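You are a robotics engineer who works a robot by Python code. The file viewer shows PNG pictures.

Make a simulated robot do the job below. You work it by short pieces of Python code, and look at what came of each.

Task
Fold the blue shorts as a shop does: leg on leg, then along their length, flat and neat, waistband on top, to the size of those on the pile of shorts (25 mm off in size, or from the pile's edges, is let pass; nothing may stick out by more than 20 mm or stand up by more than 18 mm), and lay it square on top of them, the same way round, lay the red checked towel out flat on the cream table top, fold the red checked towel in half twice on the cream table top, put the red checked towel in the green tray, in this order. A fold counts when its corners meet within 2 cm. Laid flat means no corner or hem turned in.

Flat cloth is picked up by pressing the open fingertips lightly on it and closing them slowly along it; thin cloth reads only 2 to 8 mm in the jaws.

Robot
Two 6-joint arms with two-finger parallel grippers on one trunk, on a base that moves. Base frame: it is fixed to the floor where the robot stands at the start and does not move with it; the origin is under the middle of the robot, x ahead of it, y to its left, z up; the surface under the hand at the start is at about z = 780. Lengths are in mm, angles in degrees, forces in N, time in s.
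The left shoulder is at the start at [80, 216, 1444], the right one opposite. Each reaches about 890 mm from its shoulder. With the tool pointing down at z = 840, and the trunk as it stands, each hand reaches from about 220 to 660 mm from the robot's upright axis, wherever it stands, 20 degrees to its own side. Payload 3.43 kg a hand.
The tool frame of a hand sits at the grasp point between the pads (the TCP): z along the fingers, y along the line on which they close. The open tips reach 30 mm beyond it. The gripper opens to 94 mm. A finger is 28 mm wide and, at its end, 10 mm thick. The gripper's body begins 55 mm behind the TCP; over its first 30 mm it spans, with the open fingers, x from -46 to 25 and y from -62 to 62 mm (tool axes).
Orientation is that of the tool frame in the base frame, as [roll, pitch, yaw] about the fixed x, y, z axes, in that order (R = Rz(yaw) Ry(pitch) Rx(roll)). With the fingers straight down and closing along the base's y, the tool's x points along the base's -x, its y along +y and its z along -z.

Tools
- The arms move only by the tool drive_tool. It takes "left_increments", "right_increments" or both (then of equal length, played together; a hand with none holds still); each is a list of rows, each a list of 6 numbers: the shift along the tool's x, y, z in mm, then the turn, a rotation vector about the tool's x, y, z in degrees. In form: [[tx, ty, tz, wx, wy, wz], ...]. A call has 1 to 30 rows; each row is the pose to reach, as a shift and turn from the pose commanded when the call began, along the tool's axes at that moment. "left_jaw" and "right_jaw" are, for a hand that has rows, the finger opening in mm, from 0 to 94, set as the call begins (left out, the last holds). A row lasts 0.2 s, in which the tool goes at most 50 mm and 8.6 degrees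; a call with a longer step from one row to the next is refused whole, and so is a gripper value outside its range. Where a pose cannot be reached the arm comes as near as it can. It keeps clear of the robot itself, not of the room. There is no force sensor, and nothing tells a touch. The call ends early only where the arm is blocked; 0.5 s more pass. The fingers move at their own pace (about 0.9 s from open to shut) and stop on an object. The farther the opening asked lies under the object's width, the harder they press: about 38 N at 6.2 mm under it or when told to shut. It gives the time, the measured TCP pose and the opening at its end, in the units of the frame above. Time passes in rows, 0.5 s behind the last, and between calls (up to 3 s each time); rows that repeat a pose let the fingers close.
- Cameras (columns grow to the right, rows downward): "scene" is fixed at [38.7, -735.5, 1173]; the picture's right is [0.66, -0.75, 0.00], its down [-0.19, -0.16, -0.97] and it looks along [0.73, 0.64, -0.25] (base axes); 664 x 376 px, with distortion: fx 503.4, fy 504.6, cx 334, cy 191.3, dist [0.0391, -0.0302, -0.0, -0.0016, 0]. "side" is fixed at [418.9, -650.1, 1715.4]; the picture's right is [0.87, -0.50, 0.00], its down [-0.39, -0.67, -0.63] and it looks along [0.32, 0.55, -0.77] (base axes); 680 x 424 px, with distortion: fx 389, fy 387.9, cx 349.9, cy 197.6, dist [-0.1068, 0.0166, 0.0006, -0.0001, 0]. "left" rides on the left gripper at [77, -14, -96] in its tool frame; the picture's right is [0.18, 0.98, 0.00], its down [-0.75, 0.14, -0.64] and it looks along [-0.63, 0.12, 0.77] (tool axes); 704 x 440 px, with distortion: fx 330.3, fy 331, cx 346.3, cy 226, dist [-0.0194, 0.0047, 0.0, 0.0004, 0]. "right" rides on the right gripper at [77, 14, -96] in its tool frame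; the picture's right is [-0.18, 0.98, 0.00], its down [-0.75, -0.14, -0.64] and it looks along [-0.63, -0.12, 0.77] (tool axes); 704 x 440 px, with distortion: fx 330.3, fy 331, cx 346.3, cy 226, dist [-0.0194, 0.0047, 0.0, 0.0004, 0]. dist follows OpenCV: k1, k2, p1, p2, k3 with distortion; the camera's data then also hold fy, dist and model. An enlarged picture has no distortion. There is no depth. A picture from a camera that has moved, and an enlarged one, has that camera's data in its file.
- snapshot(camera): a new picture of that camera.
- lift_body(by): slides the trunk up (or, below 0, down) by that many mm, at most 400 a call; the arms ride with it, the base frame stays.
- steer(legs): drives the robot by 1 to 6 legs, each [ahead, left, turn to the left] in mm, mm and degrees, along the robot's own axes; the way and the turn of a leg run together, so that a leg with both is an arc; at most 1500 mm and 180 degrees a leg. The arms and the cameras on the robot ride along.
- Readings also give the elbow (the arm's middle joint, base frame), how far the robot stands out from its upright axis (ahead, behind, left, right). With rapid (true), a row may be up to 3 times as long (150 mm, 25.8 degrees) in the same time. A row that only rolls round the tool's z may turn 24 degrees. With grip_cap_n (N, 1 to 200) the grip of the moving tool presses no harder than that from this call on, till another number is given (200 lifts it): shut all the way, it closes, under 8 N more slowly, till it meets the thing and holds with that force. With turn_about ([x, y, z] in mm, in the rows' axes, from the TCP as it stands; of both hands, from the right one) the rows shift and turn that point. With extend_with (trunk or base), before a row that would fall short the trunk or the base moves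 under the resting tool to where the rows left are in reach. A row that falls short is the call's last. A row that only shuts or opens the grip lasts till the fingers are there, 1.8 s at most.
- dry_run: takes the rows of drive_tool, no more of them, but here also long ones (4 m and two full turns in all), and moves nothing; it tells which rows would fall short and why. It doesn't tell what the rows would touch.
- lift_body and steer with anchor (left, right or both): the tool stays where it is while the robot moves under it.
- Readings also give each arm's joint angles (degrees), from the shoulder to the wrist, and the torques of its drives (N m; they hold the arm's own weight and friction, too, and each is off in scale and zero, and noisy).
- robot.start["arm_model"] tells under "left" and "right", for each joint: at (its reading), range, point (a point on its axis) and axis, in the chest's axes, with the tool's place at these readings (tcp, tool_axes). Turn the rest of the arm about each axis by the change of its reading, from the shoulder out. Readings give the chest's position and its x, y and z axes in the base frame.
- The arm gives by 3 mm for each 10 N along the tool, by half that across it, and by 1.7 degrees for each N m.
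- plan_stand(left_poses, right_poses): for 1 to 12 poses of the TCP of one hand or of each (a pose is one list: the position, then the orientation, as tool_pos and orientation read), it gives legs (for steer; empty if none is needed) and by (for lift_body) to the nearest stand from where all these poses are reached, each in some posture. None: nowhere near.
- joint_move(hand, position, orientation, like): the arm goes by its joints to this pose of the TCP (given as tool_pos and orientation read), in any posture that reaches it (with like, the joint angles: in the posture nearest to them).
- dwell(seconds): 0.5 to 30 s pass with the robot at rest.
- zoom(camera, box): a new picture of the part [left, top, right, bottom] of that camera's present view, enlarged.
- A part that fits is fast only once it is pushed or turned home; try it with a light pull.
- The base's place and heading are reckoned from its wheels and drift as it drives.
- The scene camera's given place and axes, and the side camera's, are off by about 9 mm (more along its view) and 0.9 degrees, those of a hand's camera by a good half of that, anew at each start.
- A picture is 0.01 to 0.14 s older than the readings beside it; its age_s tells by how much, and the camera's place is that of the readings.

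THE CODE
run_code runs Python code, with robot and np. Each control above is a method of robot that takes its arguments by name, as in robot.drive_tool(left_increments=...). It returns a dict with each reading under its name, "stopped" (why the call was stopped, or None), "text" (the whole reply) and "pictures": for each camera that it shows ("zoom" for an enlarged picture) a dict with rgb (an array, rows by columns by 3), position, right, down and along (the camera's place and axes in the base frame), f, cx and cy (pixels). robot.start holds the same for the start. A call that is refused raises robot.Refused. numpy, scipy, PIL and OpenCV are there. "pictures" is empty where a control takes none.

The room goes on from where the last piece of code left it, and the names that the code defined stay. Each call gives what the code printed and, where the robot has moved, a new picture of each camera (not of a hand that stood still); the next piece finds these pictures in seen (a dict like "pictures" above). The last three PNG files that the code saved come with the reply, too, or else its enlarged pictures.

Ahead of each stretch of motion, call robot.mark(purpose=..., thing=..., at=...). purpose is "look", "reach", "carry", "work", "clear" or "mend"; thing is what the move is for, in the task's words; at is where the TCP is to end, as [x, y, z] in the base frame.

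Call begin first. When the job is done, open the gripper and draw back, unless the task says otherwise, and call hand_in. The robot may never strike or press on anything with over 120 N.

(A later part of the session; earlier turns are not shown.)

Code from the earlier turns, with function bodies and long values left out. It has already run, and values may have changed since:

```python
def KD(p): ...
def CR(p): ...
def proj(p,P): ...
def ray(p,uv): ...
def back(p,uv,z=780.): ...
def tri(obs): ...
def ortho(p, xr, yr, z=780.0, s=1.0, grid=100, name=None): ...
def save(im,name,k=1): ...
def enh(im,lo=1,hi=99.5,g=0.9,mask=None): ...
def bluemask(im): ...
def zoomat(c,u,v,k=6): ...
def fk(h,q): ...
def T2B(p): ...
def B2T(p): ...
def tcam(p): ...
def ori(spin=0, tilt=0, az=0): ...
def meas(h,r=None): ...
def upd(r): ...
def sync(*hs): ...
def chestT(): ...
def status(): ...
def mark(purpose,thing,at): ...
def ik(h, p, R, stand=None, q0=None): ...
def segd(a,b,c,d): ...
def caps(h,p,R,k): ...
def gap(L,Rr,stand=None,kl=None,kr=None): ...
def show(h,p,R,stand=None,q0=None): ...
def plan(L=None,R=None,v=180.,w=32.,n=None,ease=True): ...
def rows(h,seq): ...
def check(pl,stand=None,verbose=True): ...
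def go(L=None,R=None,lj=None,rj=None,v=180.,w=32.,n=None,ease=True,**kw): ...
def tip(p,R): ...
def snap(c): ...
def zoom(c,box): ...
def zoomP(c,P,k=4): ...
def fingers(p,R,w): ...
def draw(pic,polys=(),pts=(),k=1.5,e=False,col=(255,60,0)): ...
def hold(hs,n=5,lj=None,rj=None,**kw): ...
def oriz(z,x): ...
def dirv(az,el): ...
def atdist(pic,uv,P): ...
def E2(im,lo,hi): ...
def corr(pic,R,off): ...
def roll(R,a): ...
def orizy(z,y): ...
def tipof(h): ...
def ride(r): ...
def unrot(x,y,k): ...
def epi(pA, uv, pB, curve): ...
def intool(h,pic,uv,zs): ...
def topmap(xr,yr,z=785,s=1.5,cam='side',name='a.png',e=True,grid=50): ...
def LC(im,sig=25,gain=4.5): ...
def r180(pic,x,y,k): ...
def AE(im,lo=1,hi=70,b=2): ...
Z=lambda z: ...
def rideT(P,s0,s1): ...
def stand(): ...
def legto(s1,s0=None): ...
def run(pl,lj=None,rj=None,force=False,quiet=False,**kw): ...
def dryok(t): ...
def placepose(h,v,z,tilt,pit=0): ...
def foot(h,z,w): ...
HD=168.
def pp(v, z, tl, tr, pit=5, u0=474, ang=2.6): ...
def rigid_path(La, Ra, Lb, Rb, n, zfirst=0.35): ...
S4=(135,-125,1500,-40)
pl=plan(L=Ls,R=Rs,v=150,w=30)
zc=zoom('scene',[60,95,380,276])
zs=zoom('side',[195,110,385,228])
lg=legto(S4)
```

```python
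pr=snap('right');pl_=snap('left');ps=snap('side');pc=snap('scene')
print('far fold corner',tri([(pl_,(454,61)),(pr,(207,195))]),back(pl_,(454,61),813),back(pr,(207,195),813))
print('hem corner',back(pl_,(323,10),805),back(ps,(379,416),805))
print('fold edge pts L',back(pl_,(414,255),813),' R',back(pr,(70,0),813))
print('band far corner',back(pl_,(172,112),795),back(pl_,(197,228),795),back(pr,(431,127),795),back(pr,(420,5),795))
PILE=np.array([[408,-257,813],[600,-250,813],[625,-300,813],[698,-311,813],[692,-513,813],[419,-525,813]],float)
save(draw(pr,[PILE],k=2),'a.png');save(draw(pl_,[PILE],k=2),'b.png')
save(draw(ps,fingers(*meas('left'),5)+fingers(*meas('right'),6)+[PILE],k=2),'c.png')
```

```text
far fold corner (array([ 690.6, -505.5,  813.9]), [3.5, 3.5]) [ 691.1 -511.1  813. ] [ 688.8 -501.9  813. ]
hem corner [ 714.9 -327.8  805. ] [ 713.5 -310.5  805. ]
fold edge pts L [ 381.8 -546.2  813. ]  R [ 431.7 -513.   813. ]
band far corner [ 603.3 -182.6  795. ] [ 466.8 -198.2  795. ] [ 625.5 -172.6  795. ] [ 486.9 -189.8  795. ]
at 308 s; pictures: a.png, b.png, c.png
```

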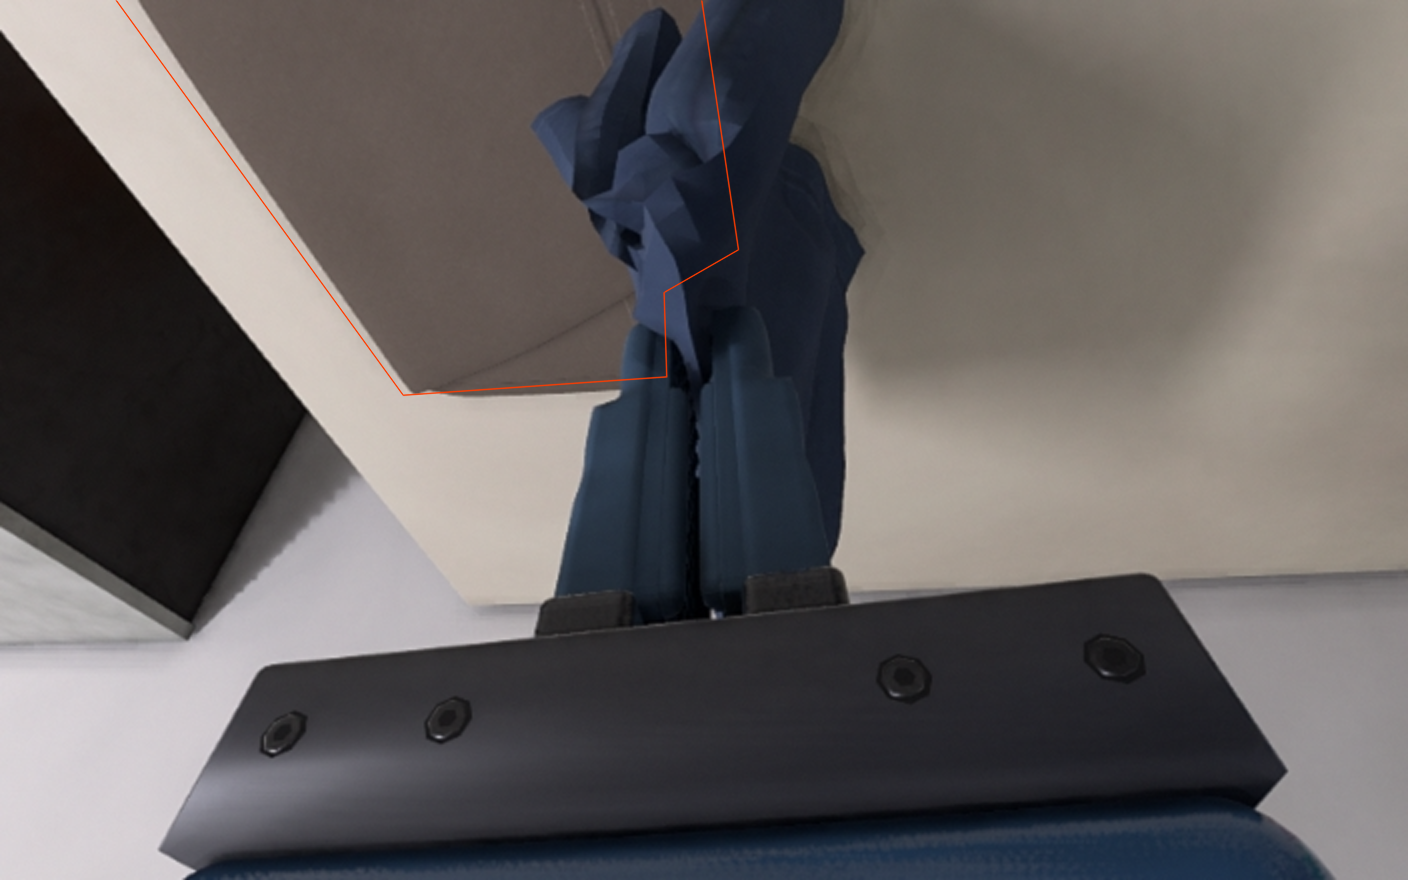

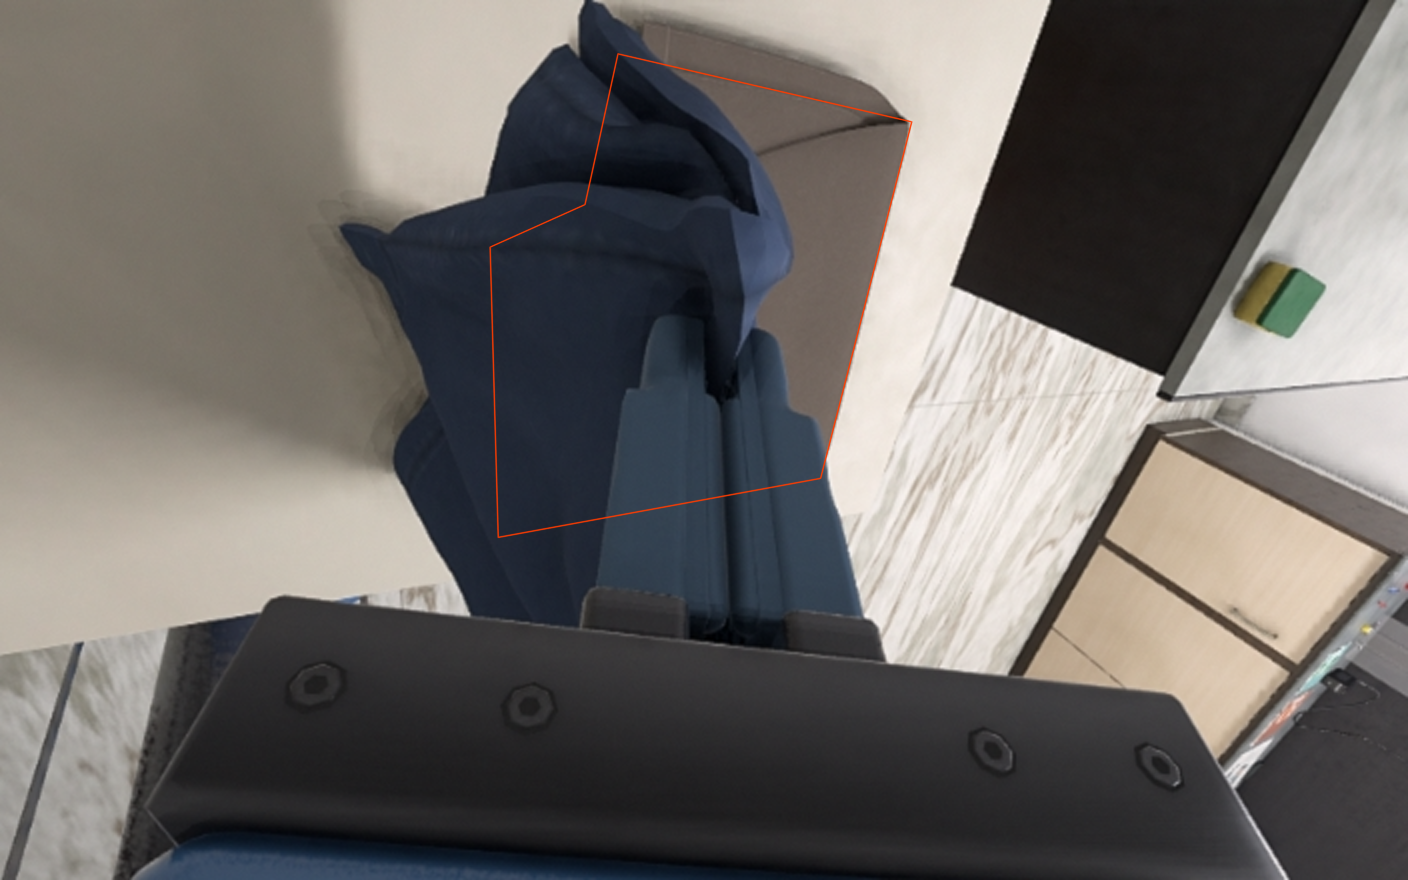

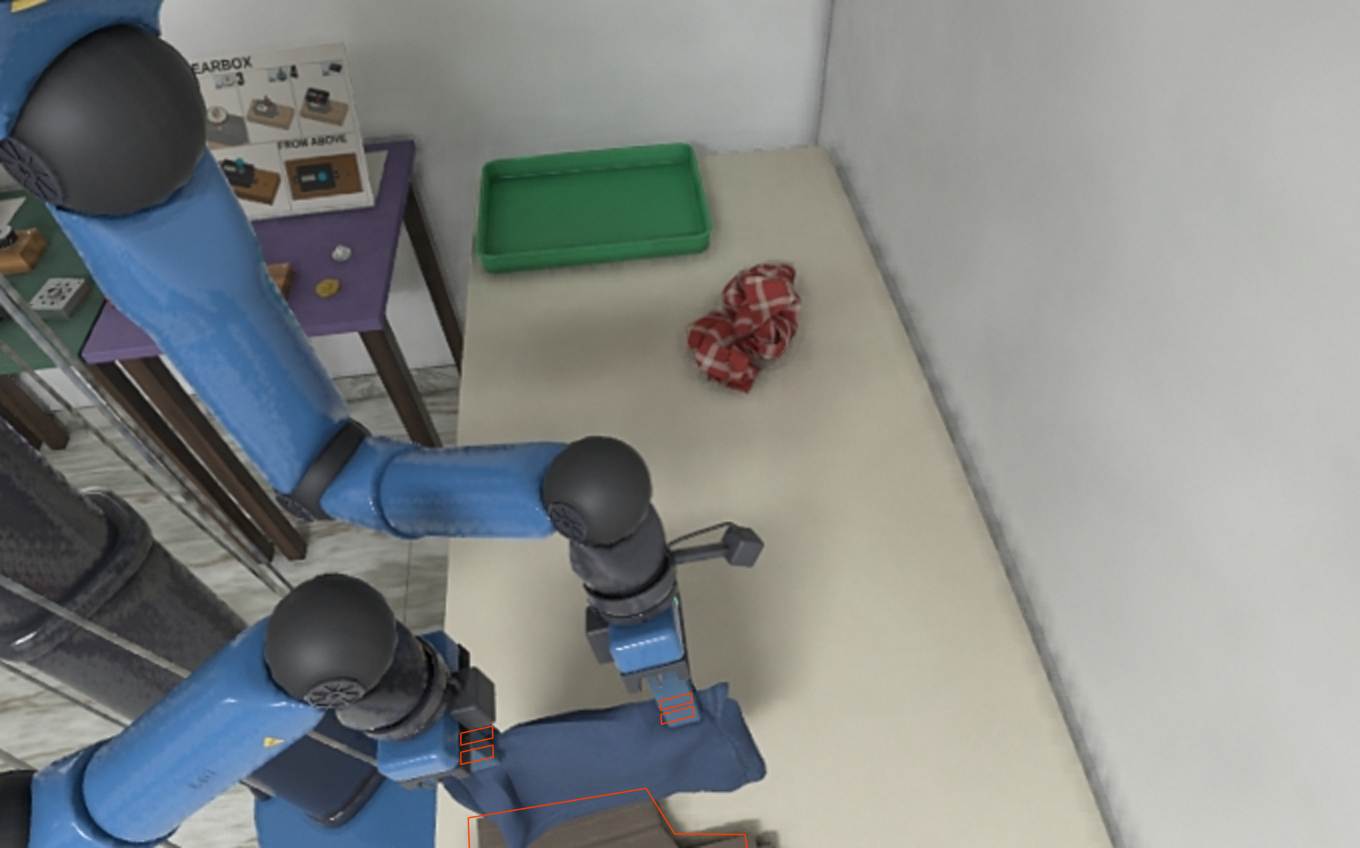

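```python
def pp2(v,z,tl,tr,pl_,pr_,u0=478,ang=2.6,hd=None):
    global HD
    return pp(v,z,tl,tr,pl_,u0,ang)[0],pp(v,z,tl,tr,pr_,u0,ang)[1]
W=[pp2(-300,1032,-22,-3,8,8,u0=470),pp2(-335,1000,-18,-2,6,3,u0=466),pp2(-375,962,-12,0,4,-2,u0=470),pp2(-415,925,-6,0,3,-3,u0=478)]
pl=plan(L=[w[0] for w in W],R=[w[1] for w in W],v=110);print(check(pl))
for w in W: show('left',*w[0]);show('right',*w[1])
print(robot.dry_run(**{h+'_increments':rows(h,pl[h]) for h in pl})['text'])
for st in[(195,-195,1500,-42),(195,-195,1450,-42),(200,-200,1470,-45)]:
    print(st)
    for w in(W[-1],pp2(-498,838,16,16,3,0),pp2(-530,850,16,16,3,0)):
        a=show('left',*w[0],stand=st);b=show('right',*w[1],stand=st);print('  gap %.0f'%gap(*w,kl=a,kr=b))
```

```text
left rows 11 margin 18 (j6 row 0) Dmax 592 elbow zmin 1135 dq 7 q end [ -13.   21.    0.   73.    1.  -87. -125.]
right rows 11 margin 3 (j6 row 0) Dmax 554 elbow zmin 1145 dq 4 q end [ -29.   13.    0.   85.   -1. -100.  -13.]
arm gap 28 row 10
True
left [ 633. -281. 1060.] q [   2.   -0.    0.  117.   12.  -97. -138.] margin 18(j6) D 420 elbow z 1137 OK
right [ 466. -299. 1062.] q [ -46.    7.    0.  111.   -4. -111.    3.] margin 4(j6) D 445 elbow z 1145 OK
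left [ 630. -318. 1028.] q [  -4.    4.    0.  107.    8.  -94. -133.] margin 21(j6) D 464 elbow z 1140 OK
right [ 464. -334. 1030.] q [ -40.    8.    0.  105.   -2. -110.   -2.] margin 5(j6) D 474 elbow z 1146 OK
left [ 635. -361.  991.] q [  -9.   12.    0.   92.    4.  -92. -129.] margin 23(j6) D 526 elbow z 1151 OK
right [ 471. -375.  992.] q [ -34.   11.    0.   94.   -0. -107.   -8.] margin 8(j6) D 517 elbow z 1151 OK
left [ 644. -404.  955.] q [ -13.   21.    0.   73.    1.  -87. -125.] margin 28(j6) D 592 elbow z 1174 OK
right [ 480. -415.  955.] q [ -29.   13.    0.   85.   -1. -100.  -13.] margin 15(j6) D 554 elbow z 1155 OK
every row is in reach
(195, -195, 1500, -42)
left [ 644. -404.  955.] q [ -10.    3.    0.   97.    1.  -93. -126.] margin 22(j6) D 509 elbow z 1140 OK
right [ 480. -415.  955.] q [ -41.    4.    0.   96.   -0. -103.   -4.] margin 12(j6) D 511 elbow z 1141 OK
  gap 27
left [ 645. -499.  867.] q [ -21.   39.    0.   23.   -9.  -76. -111.] margin 21(j4) D 683 elbow z 1243 NO
right [ 478. -506.  867.] q [-19.   9.   0.  72.  14. -88. -26.] margin 27(j6) D 593 elbow z 1148 OK
  gap 43
left [ 645. -531.  879.] q [ -22.   42.    0.   23.   -9.  -79. -110.] margin 21(j4) D 698 elbow z 1254 NO
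right [ 478. -538.  879.] q [-15.  11.   0.  72.  14. -91. -30.] margin 24(j6) D 594 elbow z 1151 OK
  gap 43
(195, -195, 1450, -42)
left [ 644. -404.  955.] q [ -10.    4.    0.  104.    1. -102. -126.] margin 13(j6) D 477 elbow z 1092 OK
right [ 480. -415.  955.] q [ -41.    5.    0.  104.   -0. -112.   -4.] margin 3(j6) D 479 elbow z 1092 OK
  gap 28
left [ 645. -499.  867.] q [ -21.   31.    0.   48.   -9.  -93. -113.] margin 22(j6) D 652 elbow z 1160 OK
right [ 478. -506.  867.] q [-19.   7.   0.  83.  15. -98. -24.] margin 17(j6) D 557 elbow z 1096 OK
  gap 40
left [ 645. -531.  879.] q [ -22.   39.    0.   37.   -9.  -89. -111.] margin 26(j6) D 668 elbow z 1190 OK
right [ 478. -538.  879.] q [ -15.    9.    0.   83.   14. -100.  -28.] margin 15(j6) D 559 elbow z 1099 OK
  gap 42
(200, -200, 1470, -45)
left [ 644. -404.  955.] q [  -6.    1.    0.  105.    1.  -99. -126.] margin 16(j6) D 475 elbow z 1108 OK
right [ 480. -415.  955.] q [ -44.    5.    0.  100.   -0. -108.   -3.] margin 7(j6) D 496 elbow z 1113 OK
  gap 27
left [ 645. -499.  867.] q [ -18.   28.    0.   49.   -9.  -91. -113.] margin 24(j6) D 649 elbow z 1169 OK
right [ 478. -506.  867.] q [-23.   9.   0.  78.  15. -94. -25.] margin 21(j6) D 575 elbow z 1118 OK
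  gap 40
left [ 645. -531.  879.] q [ -20.   35.    0.   40.   -9.  -89. -111.] margin 26(j6) D 665 elbow z 1195 OK
right [ 478. -538.  879.] q [-19.  11.   0.  78.  14. -96. -28.] margin 19(j6) D 576 elbow z 1121 OK
  gap 42
at 308 s; pictures: scene, side
```

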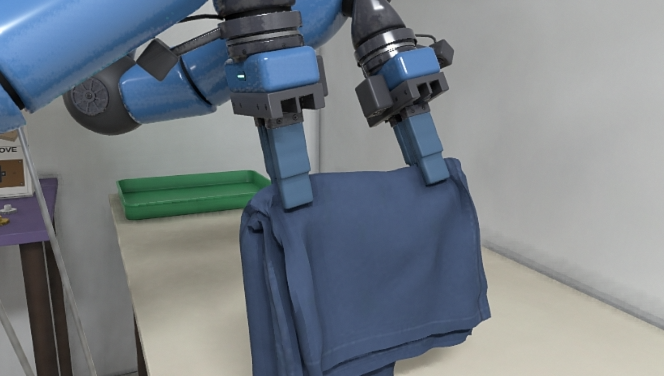

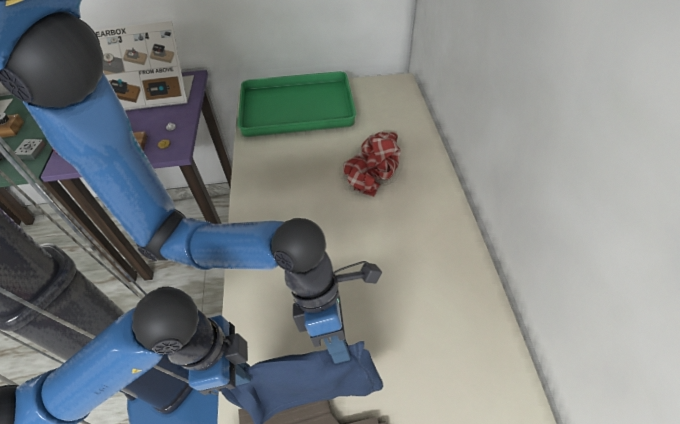

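```python
mark('carry','blue shorts onto the pile of shorts',[478,-506,867])
W=[pp2(-300,1032,-22,-3,8,8,u0=470),pp2(-335,1000,-18,-2,6,3,u0=466),pp2(-375,962,-12,0,2,-1,u0=471),pp2(-398,942,-9,0,1,-1,u0=476)]
go(L=[w[0] for w in W],R=[w[1] for w in W],v=110)
save(enh(snap('scene')['rgb'],hi=97),'a.png',2);save(snap('right')['rgb'],'b.png',2);save(snap('left')['rgb'],'c.png',2)
```

```text
left rows 10 margin 18 (j6 row 0) Dmax 567 elbow zmin 1135 dq 7 q end [ -10.   18.    0.   81.    5.  -91. -128.]
right rows 10 margin 3 (j6 row 0) Dmax 533 elbow zmin 1145 dq 4 q end [ -31.   11.    0.   90.   -0. -102.  -11.]
arm gap 45 row 9
left [ 643.2 -386.1  974.1] err [ 0.1 -0.4  2.5] ang 0.3 w 4.7 q [-9.6, 17.2, 0.0, 81.5, 4.6, -91.1, -127.9]
right [ 476.9 -399.2  973.2] err [ 0.4 -1.3  1.2] ang 0.3 w 6.4 q [-31.1, 11.0, 0.0, 90.5, -0.1, -102.5, -11.3]
chest [ 135.9 -119.5 1500.7] hdg -39.6 t 310.9 stopped None
at 311 s; pictures: scene, right, left, side, a.png, b.png, c.png
```

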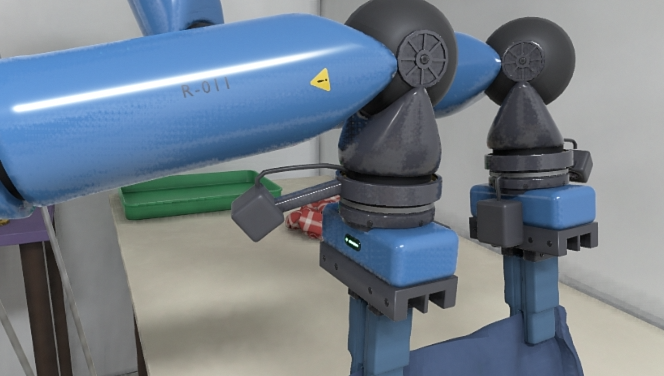

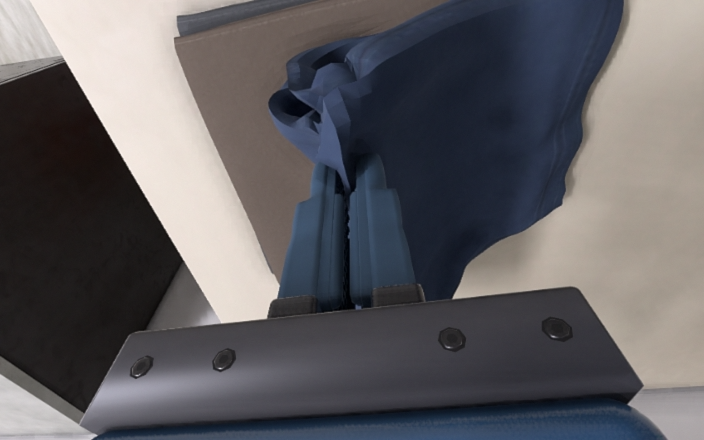

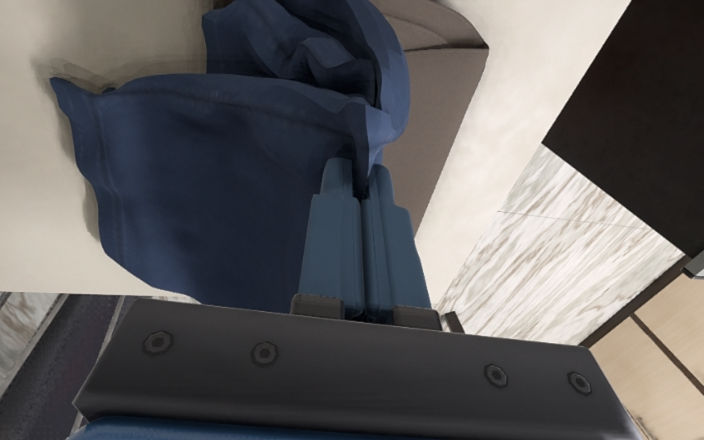

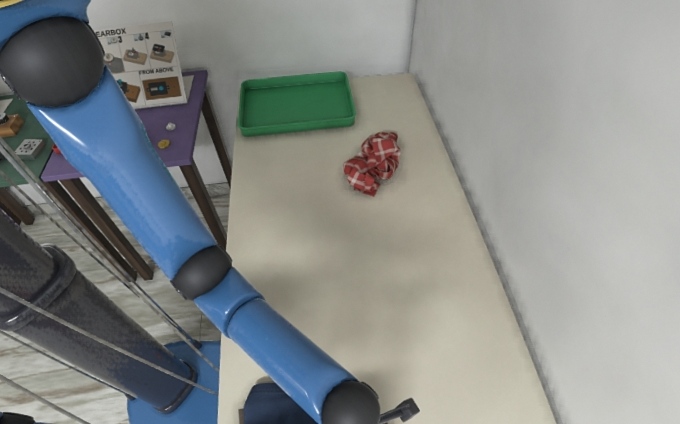

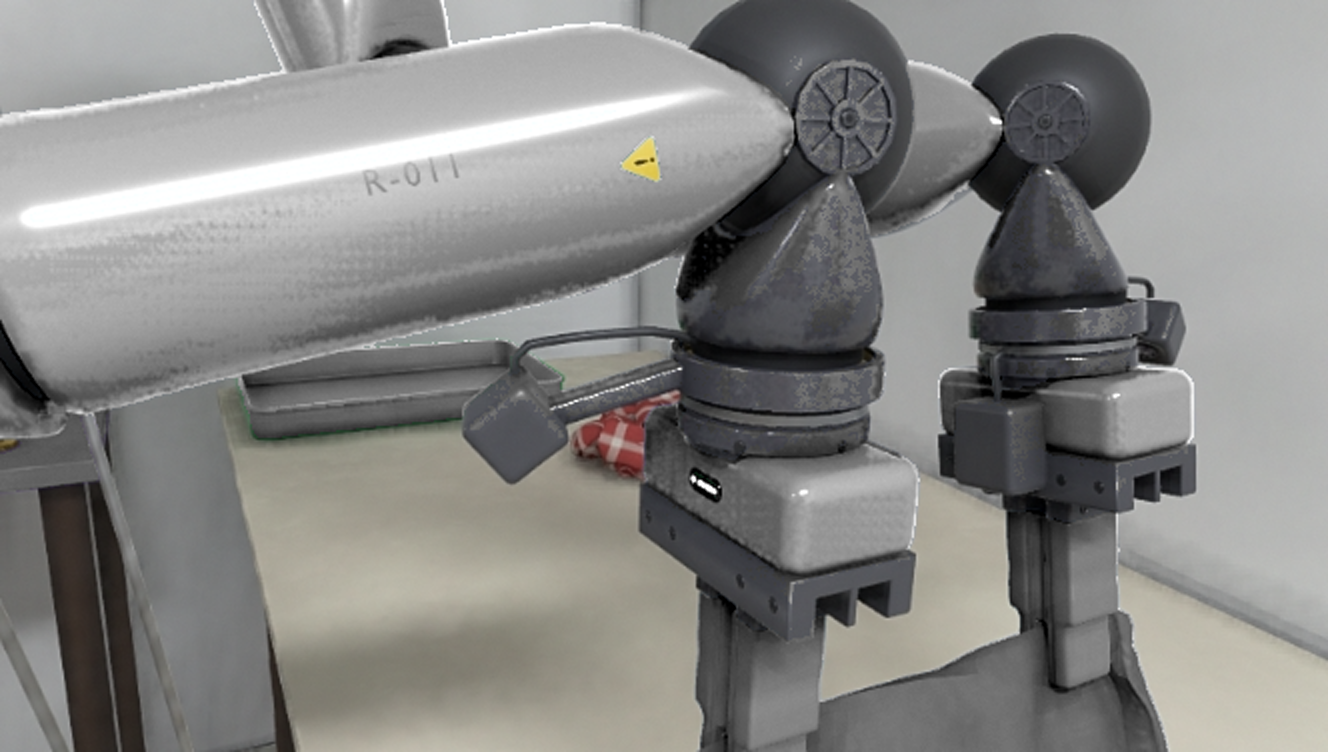

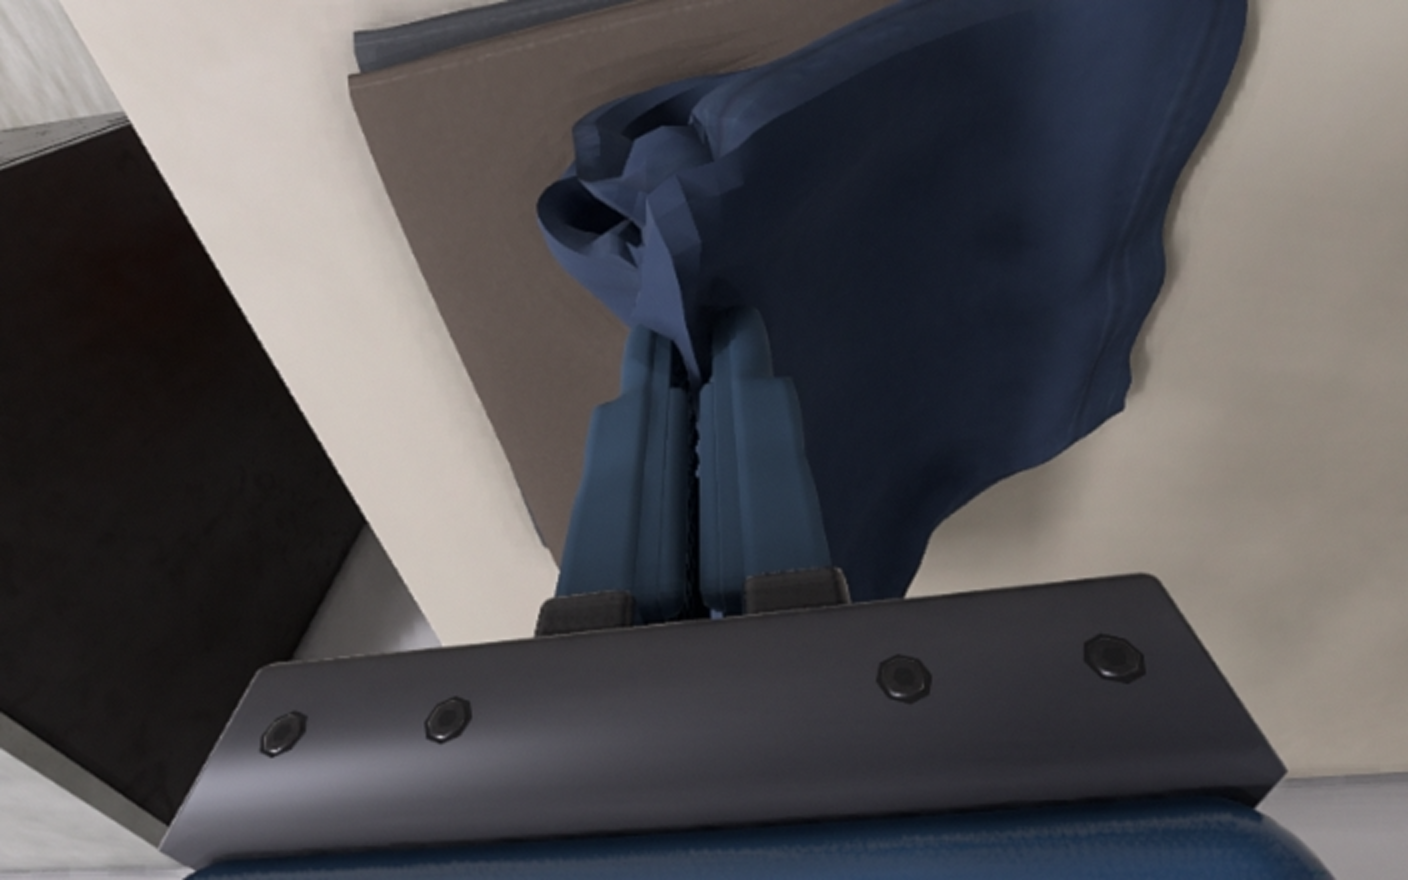

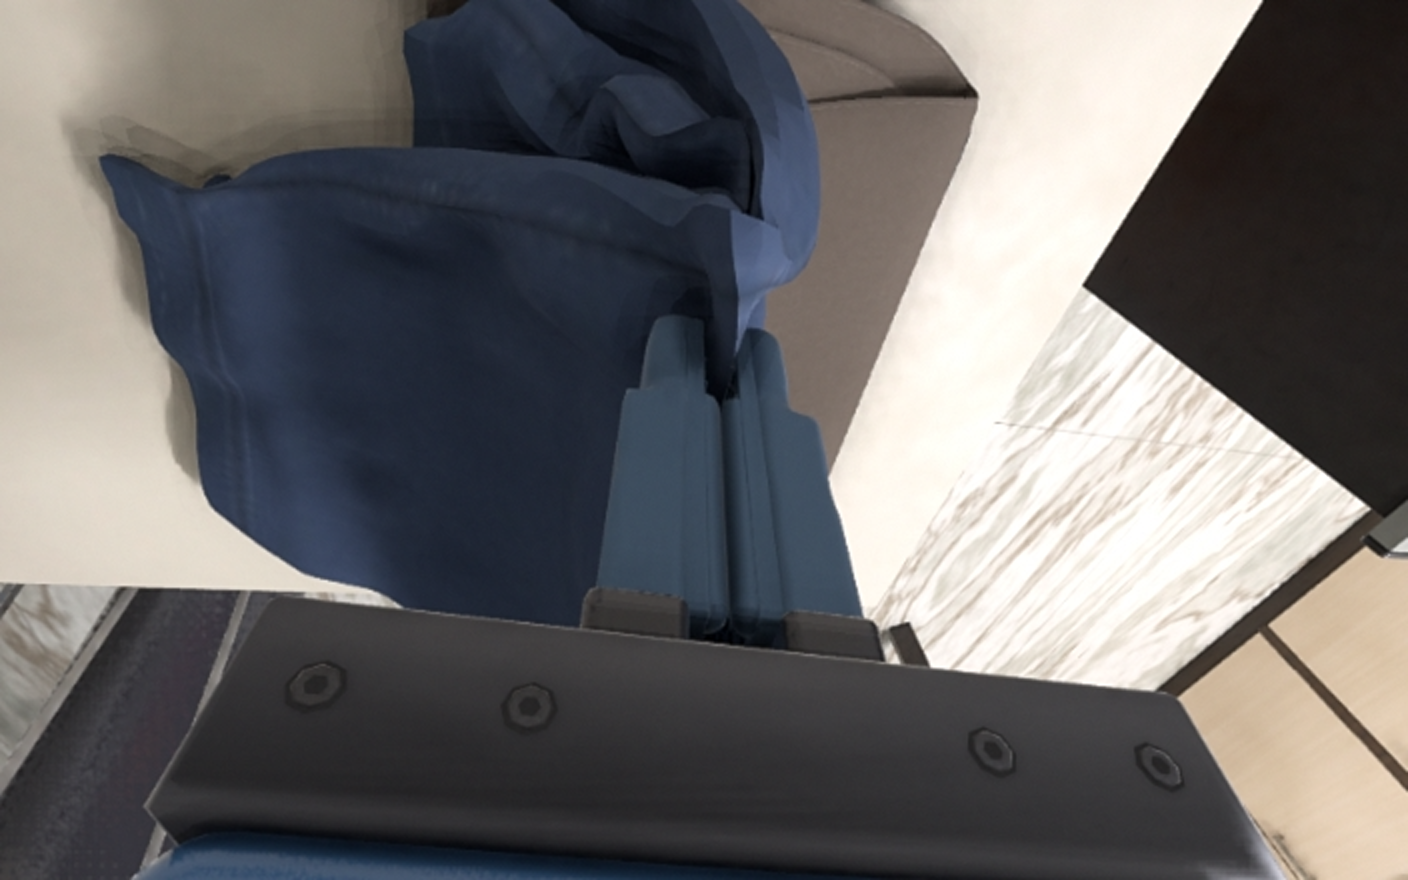

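```python
S5=(200,-200,1470,-45);lg=legto(S5);print(lg)
upd(robot.steer(legs=[lg],anchor='both'));status();sync()
for w in(pp2(-450,885,3,6,1,-1),pp2(-498,838,15,15,3,0),pp2(-520,850,12,12,3,0)):
    a=show('left',*w[0]);b=show('right',*w[1]);print('  gap %.0f'%gap(*w,kl=a,kr=b))
pr=snap('right');pl_=snap('left')
save(draw(pr,[PILE],k=2),'a.png');save(draw(pl_,[PILE],k=2),'b.png')
```

```text
[101.7, -16.3, -5.4]
left [ 642.5 -385.9  973.9] err [-0.6 -0.2  2.3] ang 0.5 w 4.7 q [-3.0, -2.6, 0.0, 106.5, 4.4, -96.3, -128.6]
right [ 478.3 -401.1  973. ] err [ 1.8 -3.2  1. ] ang 0.6 w 6.4 q [-46.5, 3.5, 0.0, 99.9, 0.0, -104.8, -0.8]
chest [ 201.  -200.5 1499.6] hdg -45.1 t 313.7 stopped None
left [ 645. -444.  915.] q [ -11.   10.    0.   81.   -2.  -93. -121.] margin 22(j6) D 567 elbow z 1150 OK
right [ 479. -453.  915.] q [-35.   5.   0.  88.   6. -95. -12.] margin 20(j6) D 541 elbow z 1141 OK
  gap 40
left [ 645. -498.  867.] q [ -18.   30.    0.   40.   -9.  -83. -112.] margin 32(j6) D 664 elbow z 1205 OK
right [ 478. -506.  867.] q [-23.  10.   0.  72.  14. -88. -26.] margin 27(j6) D 594 elbow z 1148 OK
  gap 41
left [ 645. -519.  879.] q [ -19.   31.    0.   42.   -8.  -83. -112.] margin 32(j6) D 661 elbow z 1207 OK
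right [ 478. -526.  879.] q [-22.   9.   0.  75.  11. -90. -26.] margin 25(j6) D 586 elbow z 1148 OK
  gap 41
at 314 s; pictures: scene, side, a.png, b.png
```

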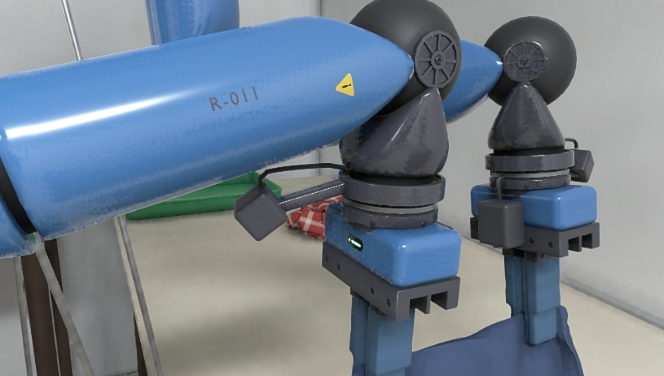

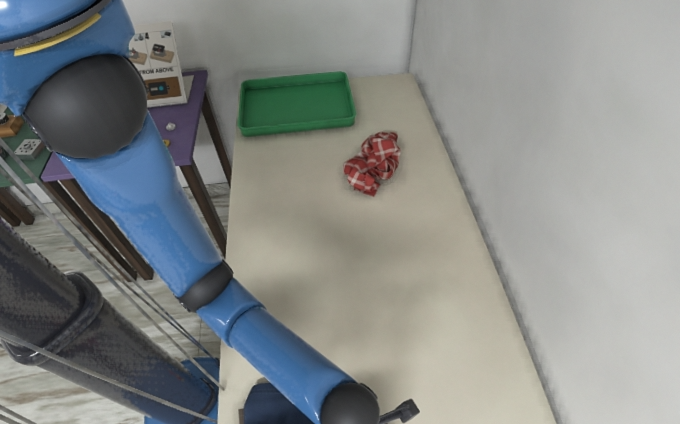

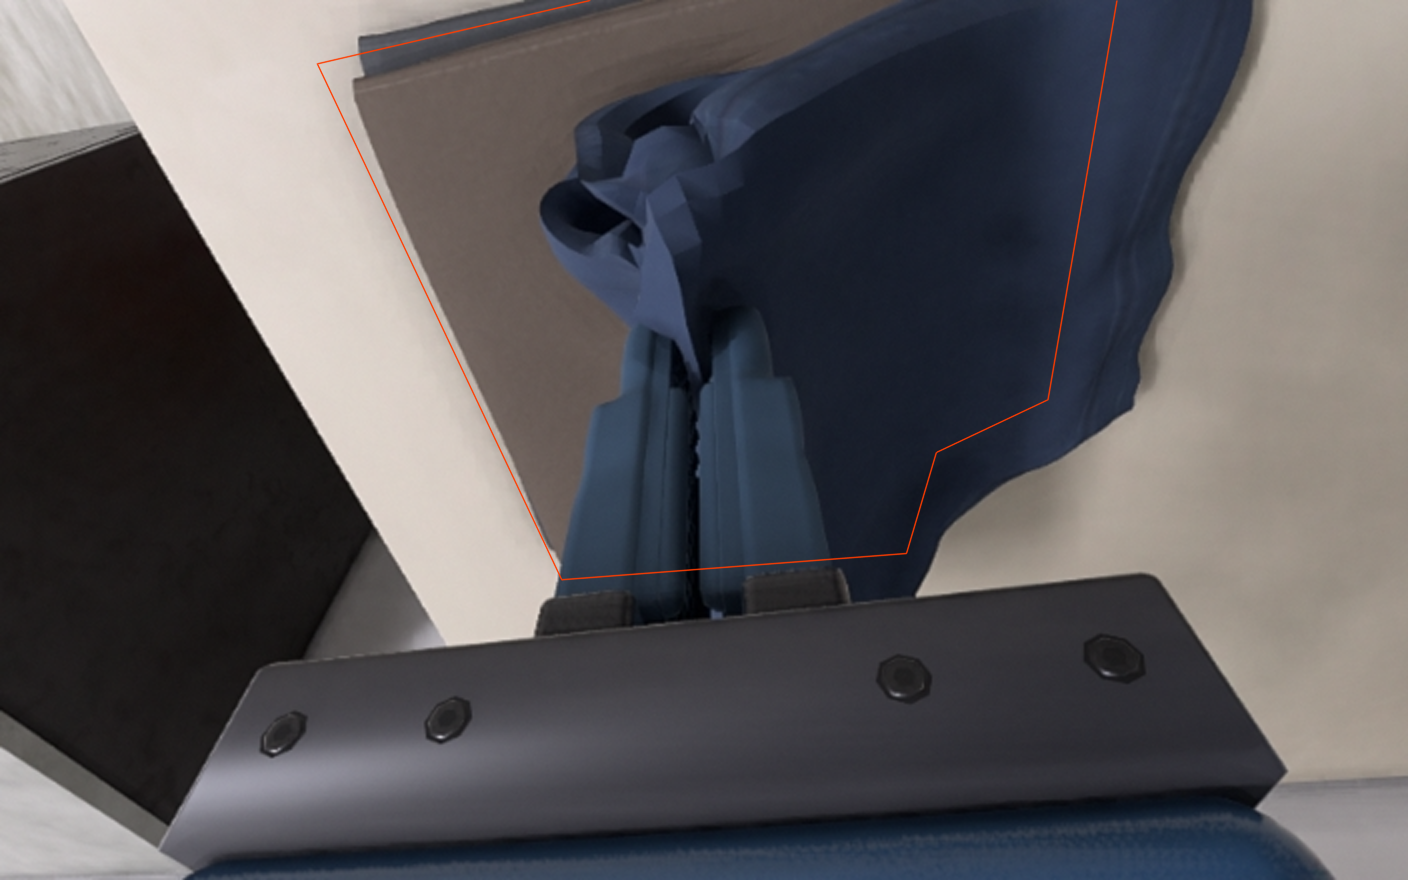

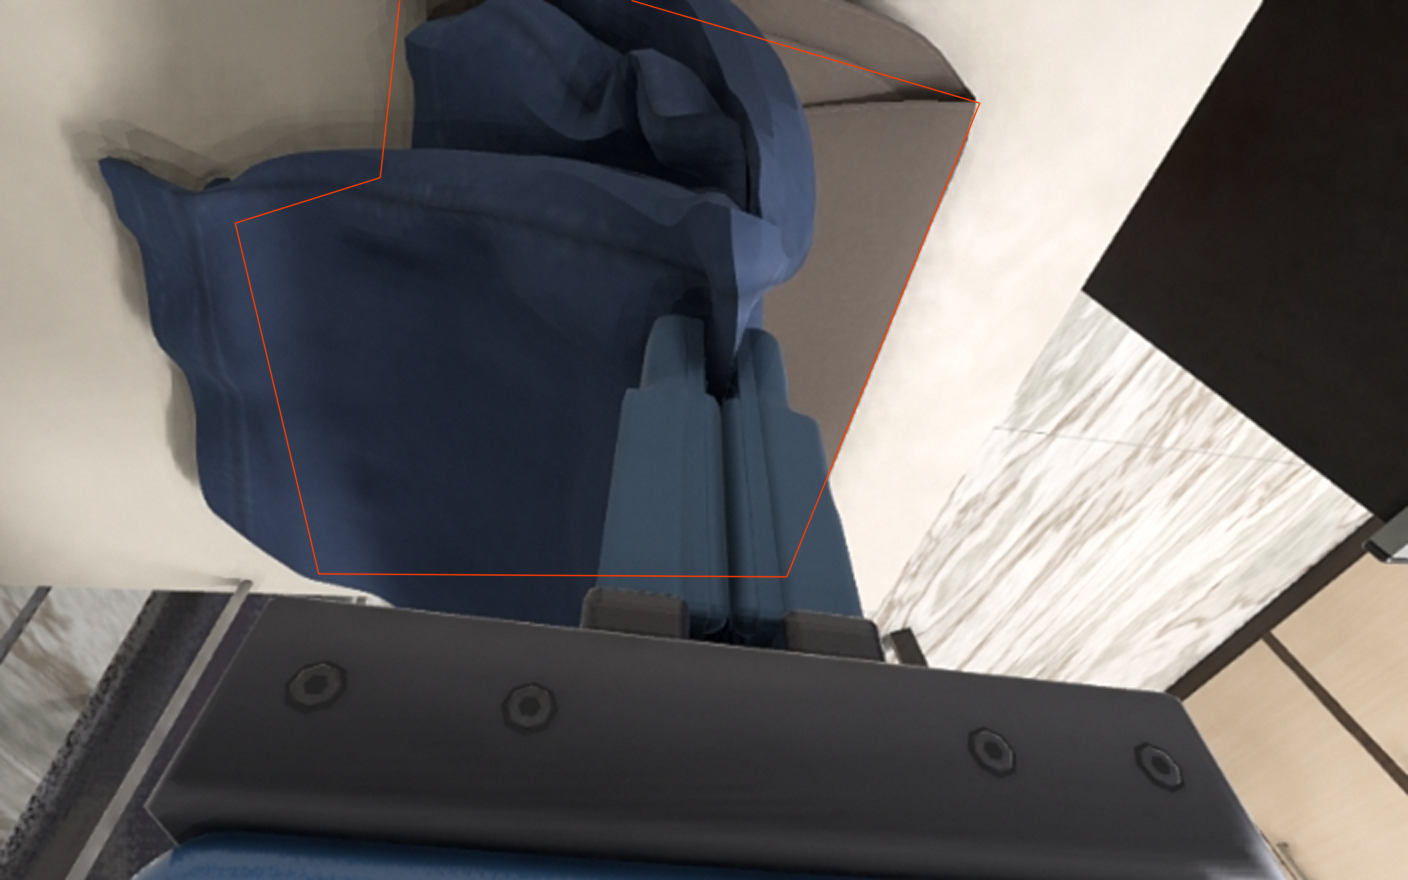

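```python
W=[pp2(-445,892,2,5,1,-1),pp2(-486,850,12,12,2,0)]
go(L=[w[0] for w in W],R=[w[1] for w in W],v=90)
pr=snap('right');pl_=snap('left')
save(draw(pr,[PILE],k=2),'a.png');save(draw(pl_,[PILE],k=2),'b.png')
zs=zoom('side',[215,355,415,424]);save(draw(zs,[PILE],k=2),'c.png')
```

```text
left rows 9 margin 19 (j6 row 0) Dmax 639 elbow zmin 1137 dq 8 q end [ -16.   24.    0.   54.   -7.  -88. -115.]
right rows 9 margin 11 (j6 row 0) Dmax 577 elbow zmin 1140 dq 3 q end [-27.   7.   0.  78.  11. -89. -22.]
arm gap 39 row 3
left [ 644.5 -484.5  880.2] err [-0.5  0.1  0.9] ang 0.3 w 4.7 q [-16.5, 23.8, 0.0, 53.9, -7.0, -87.7, -115.0]
right [ 477.2 -491.1  880.3] err [-1.1  1.1  1. ] ang 0.2 w 6.4 q [-26.7, 6.9, 0.0, 78.3, 11.1, -89.3, -21.5]
chest [ 201.8 -200.7 1500.1] hdg -45.1 t 315.9 stopped None
at 316 s; pictures: scene, right, left, side, a.png, b.png, c.png
```

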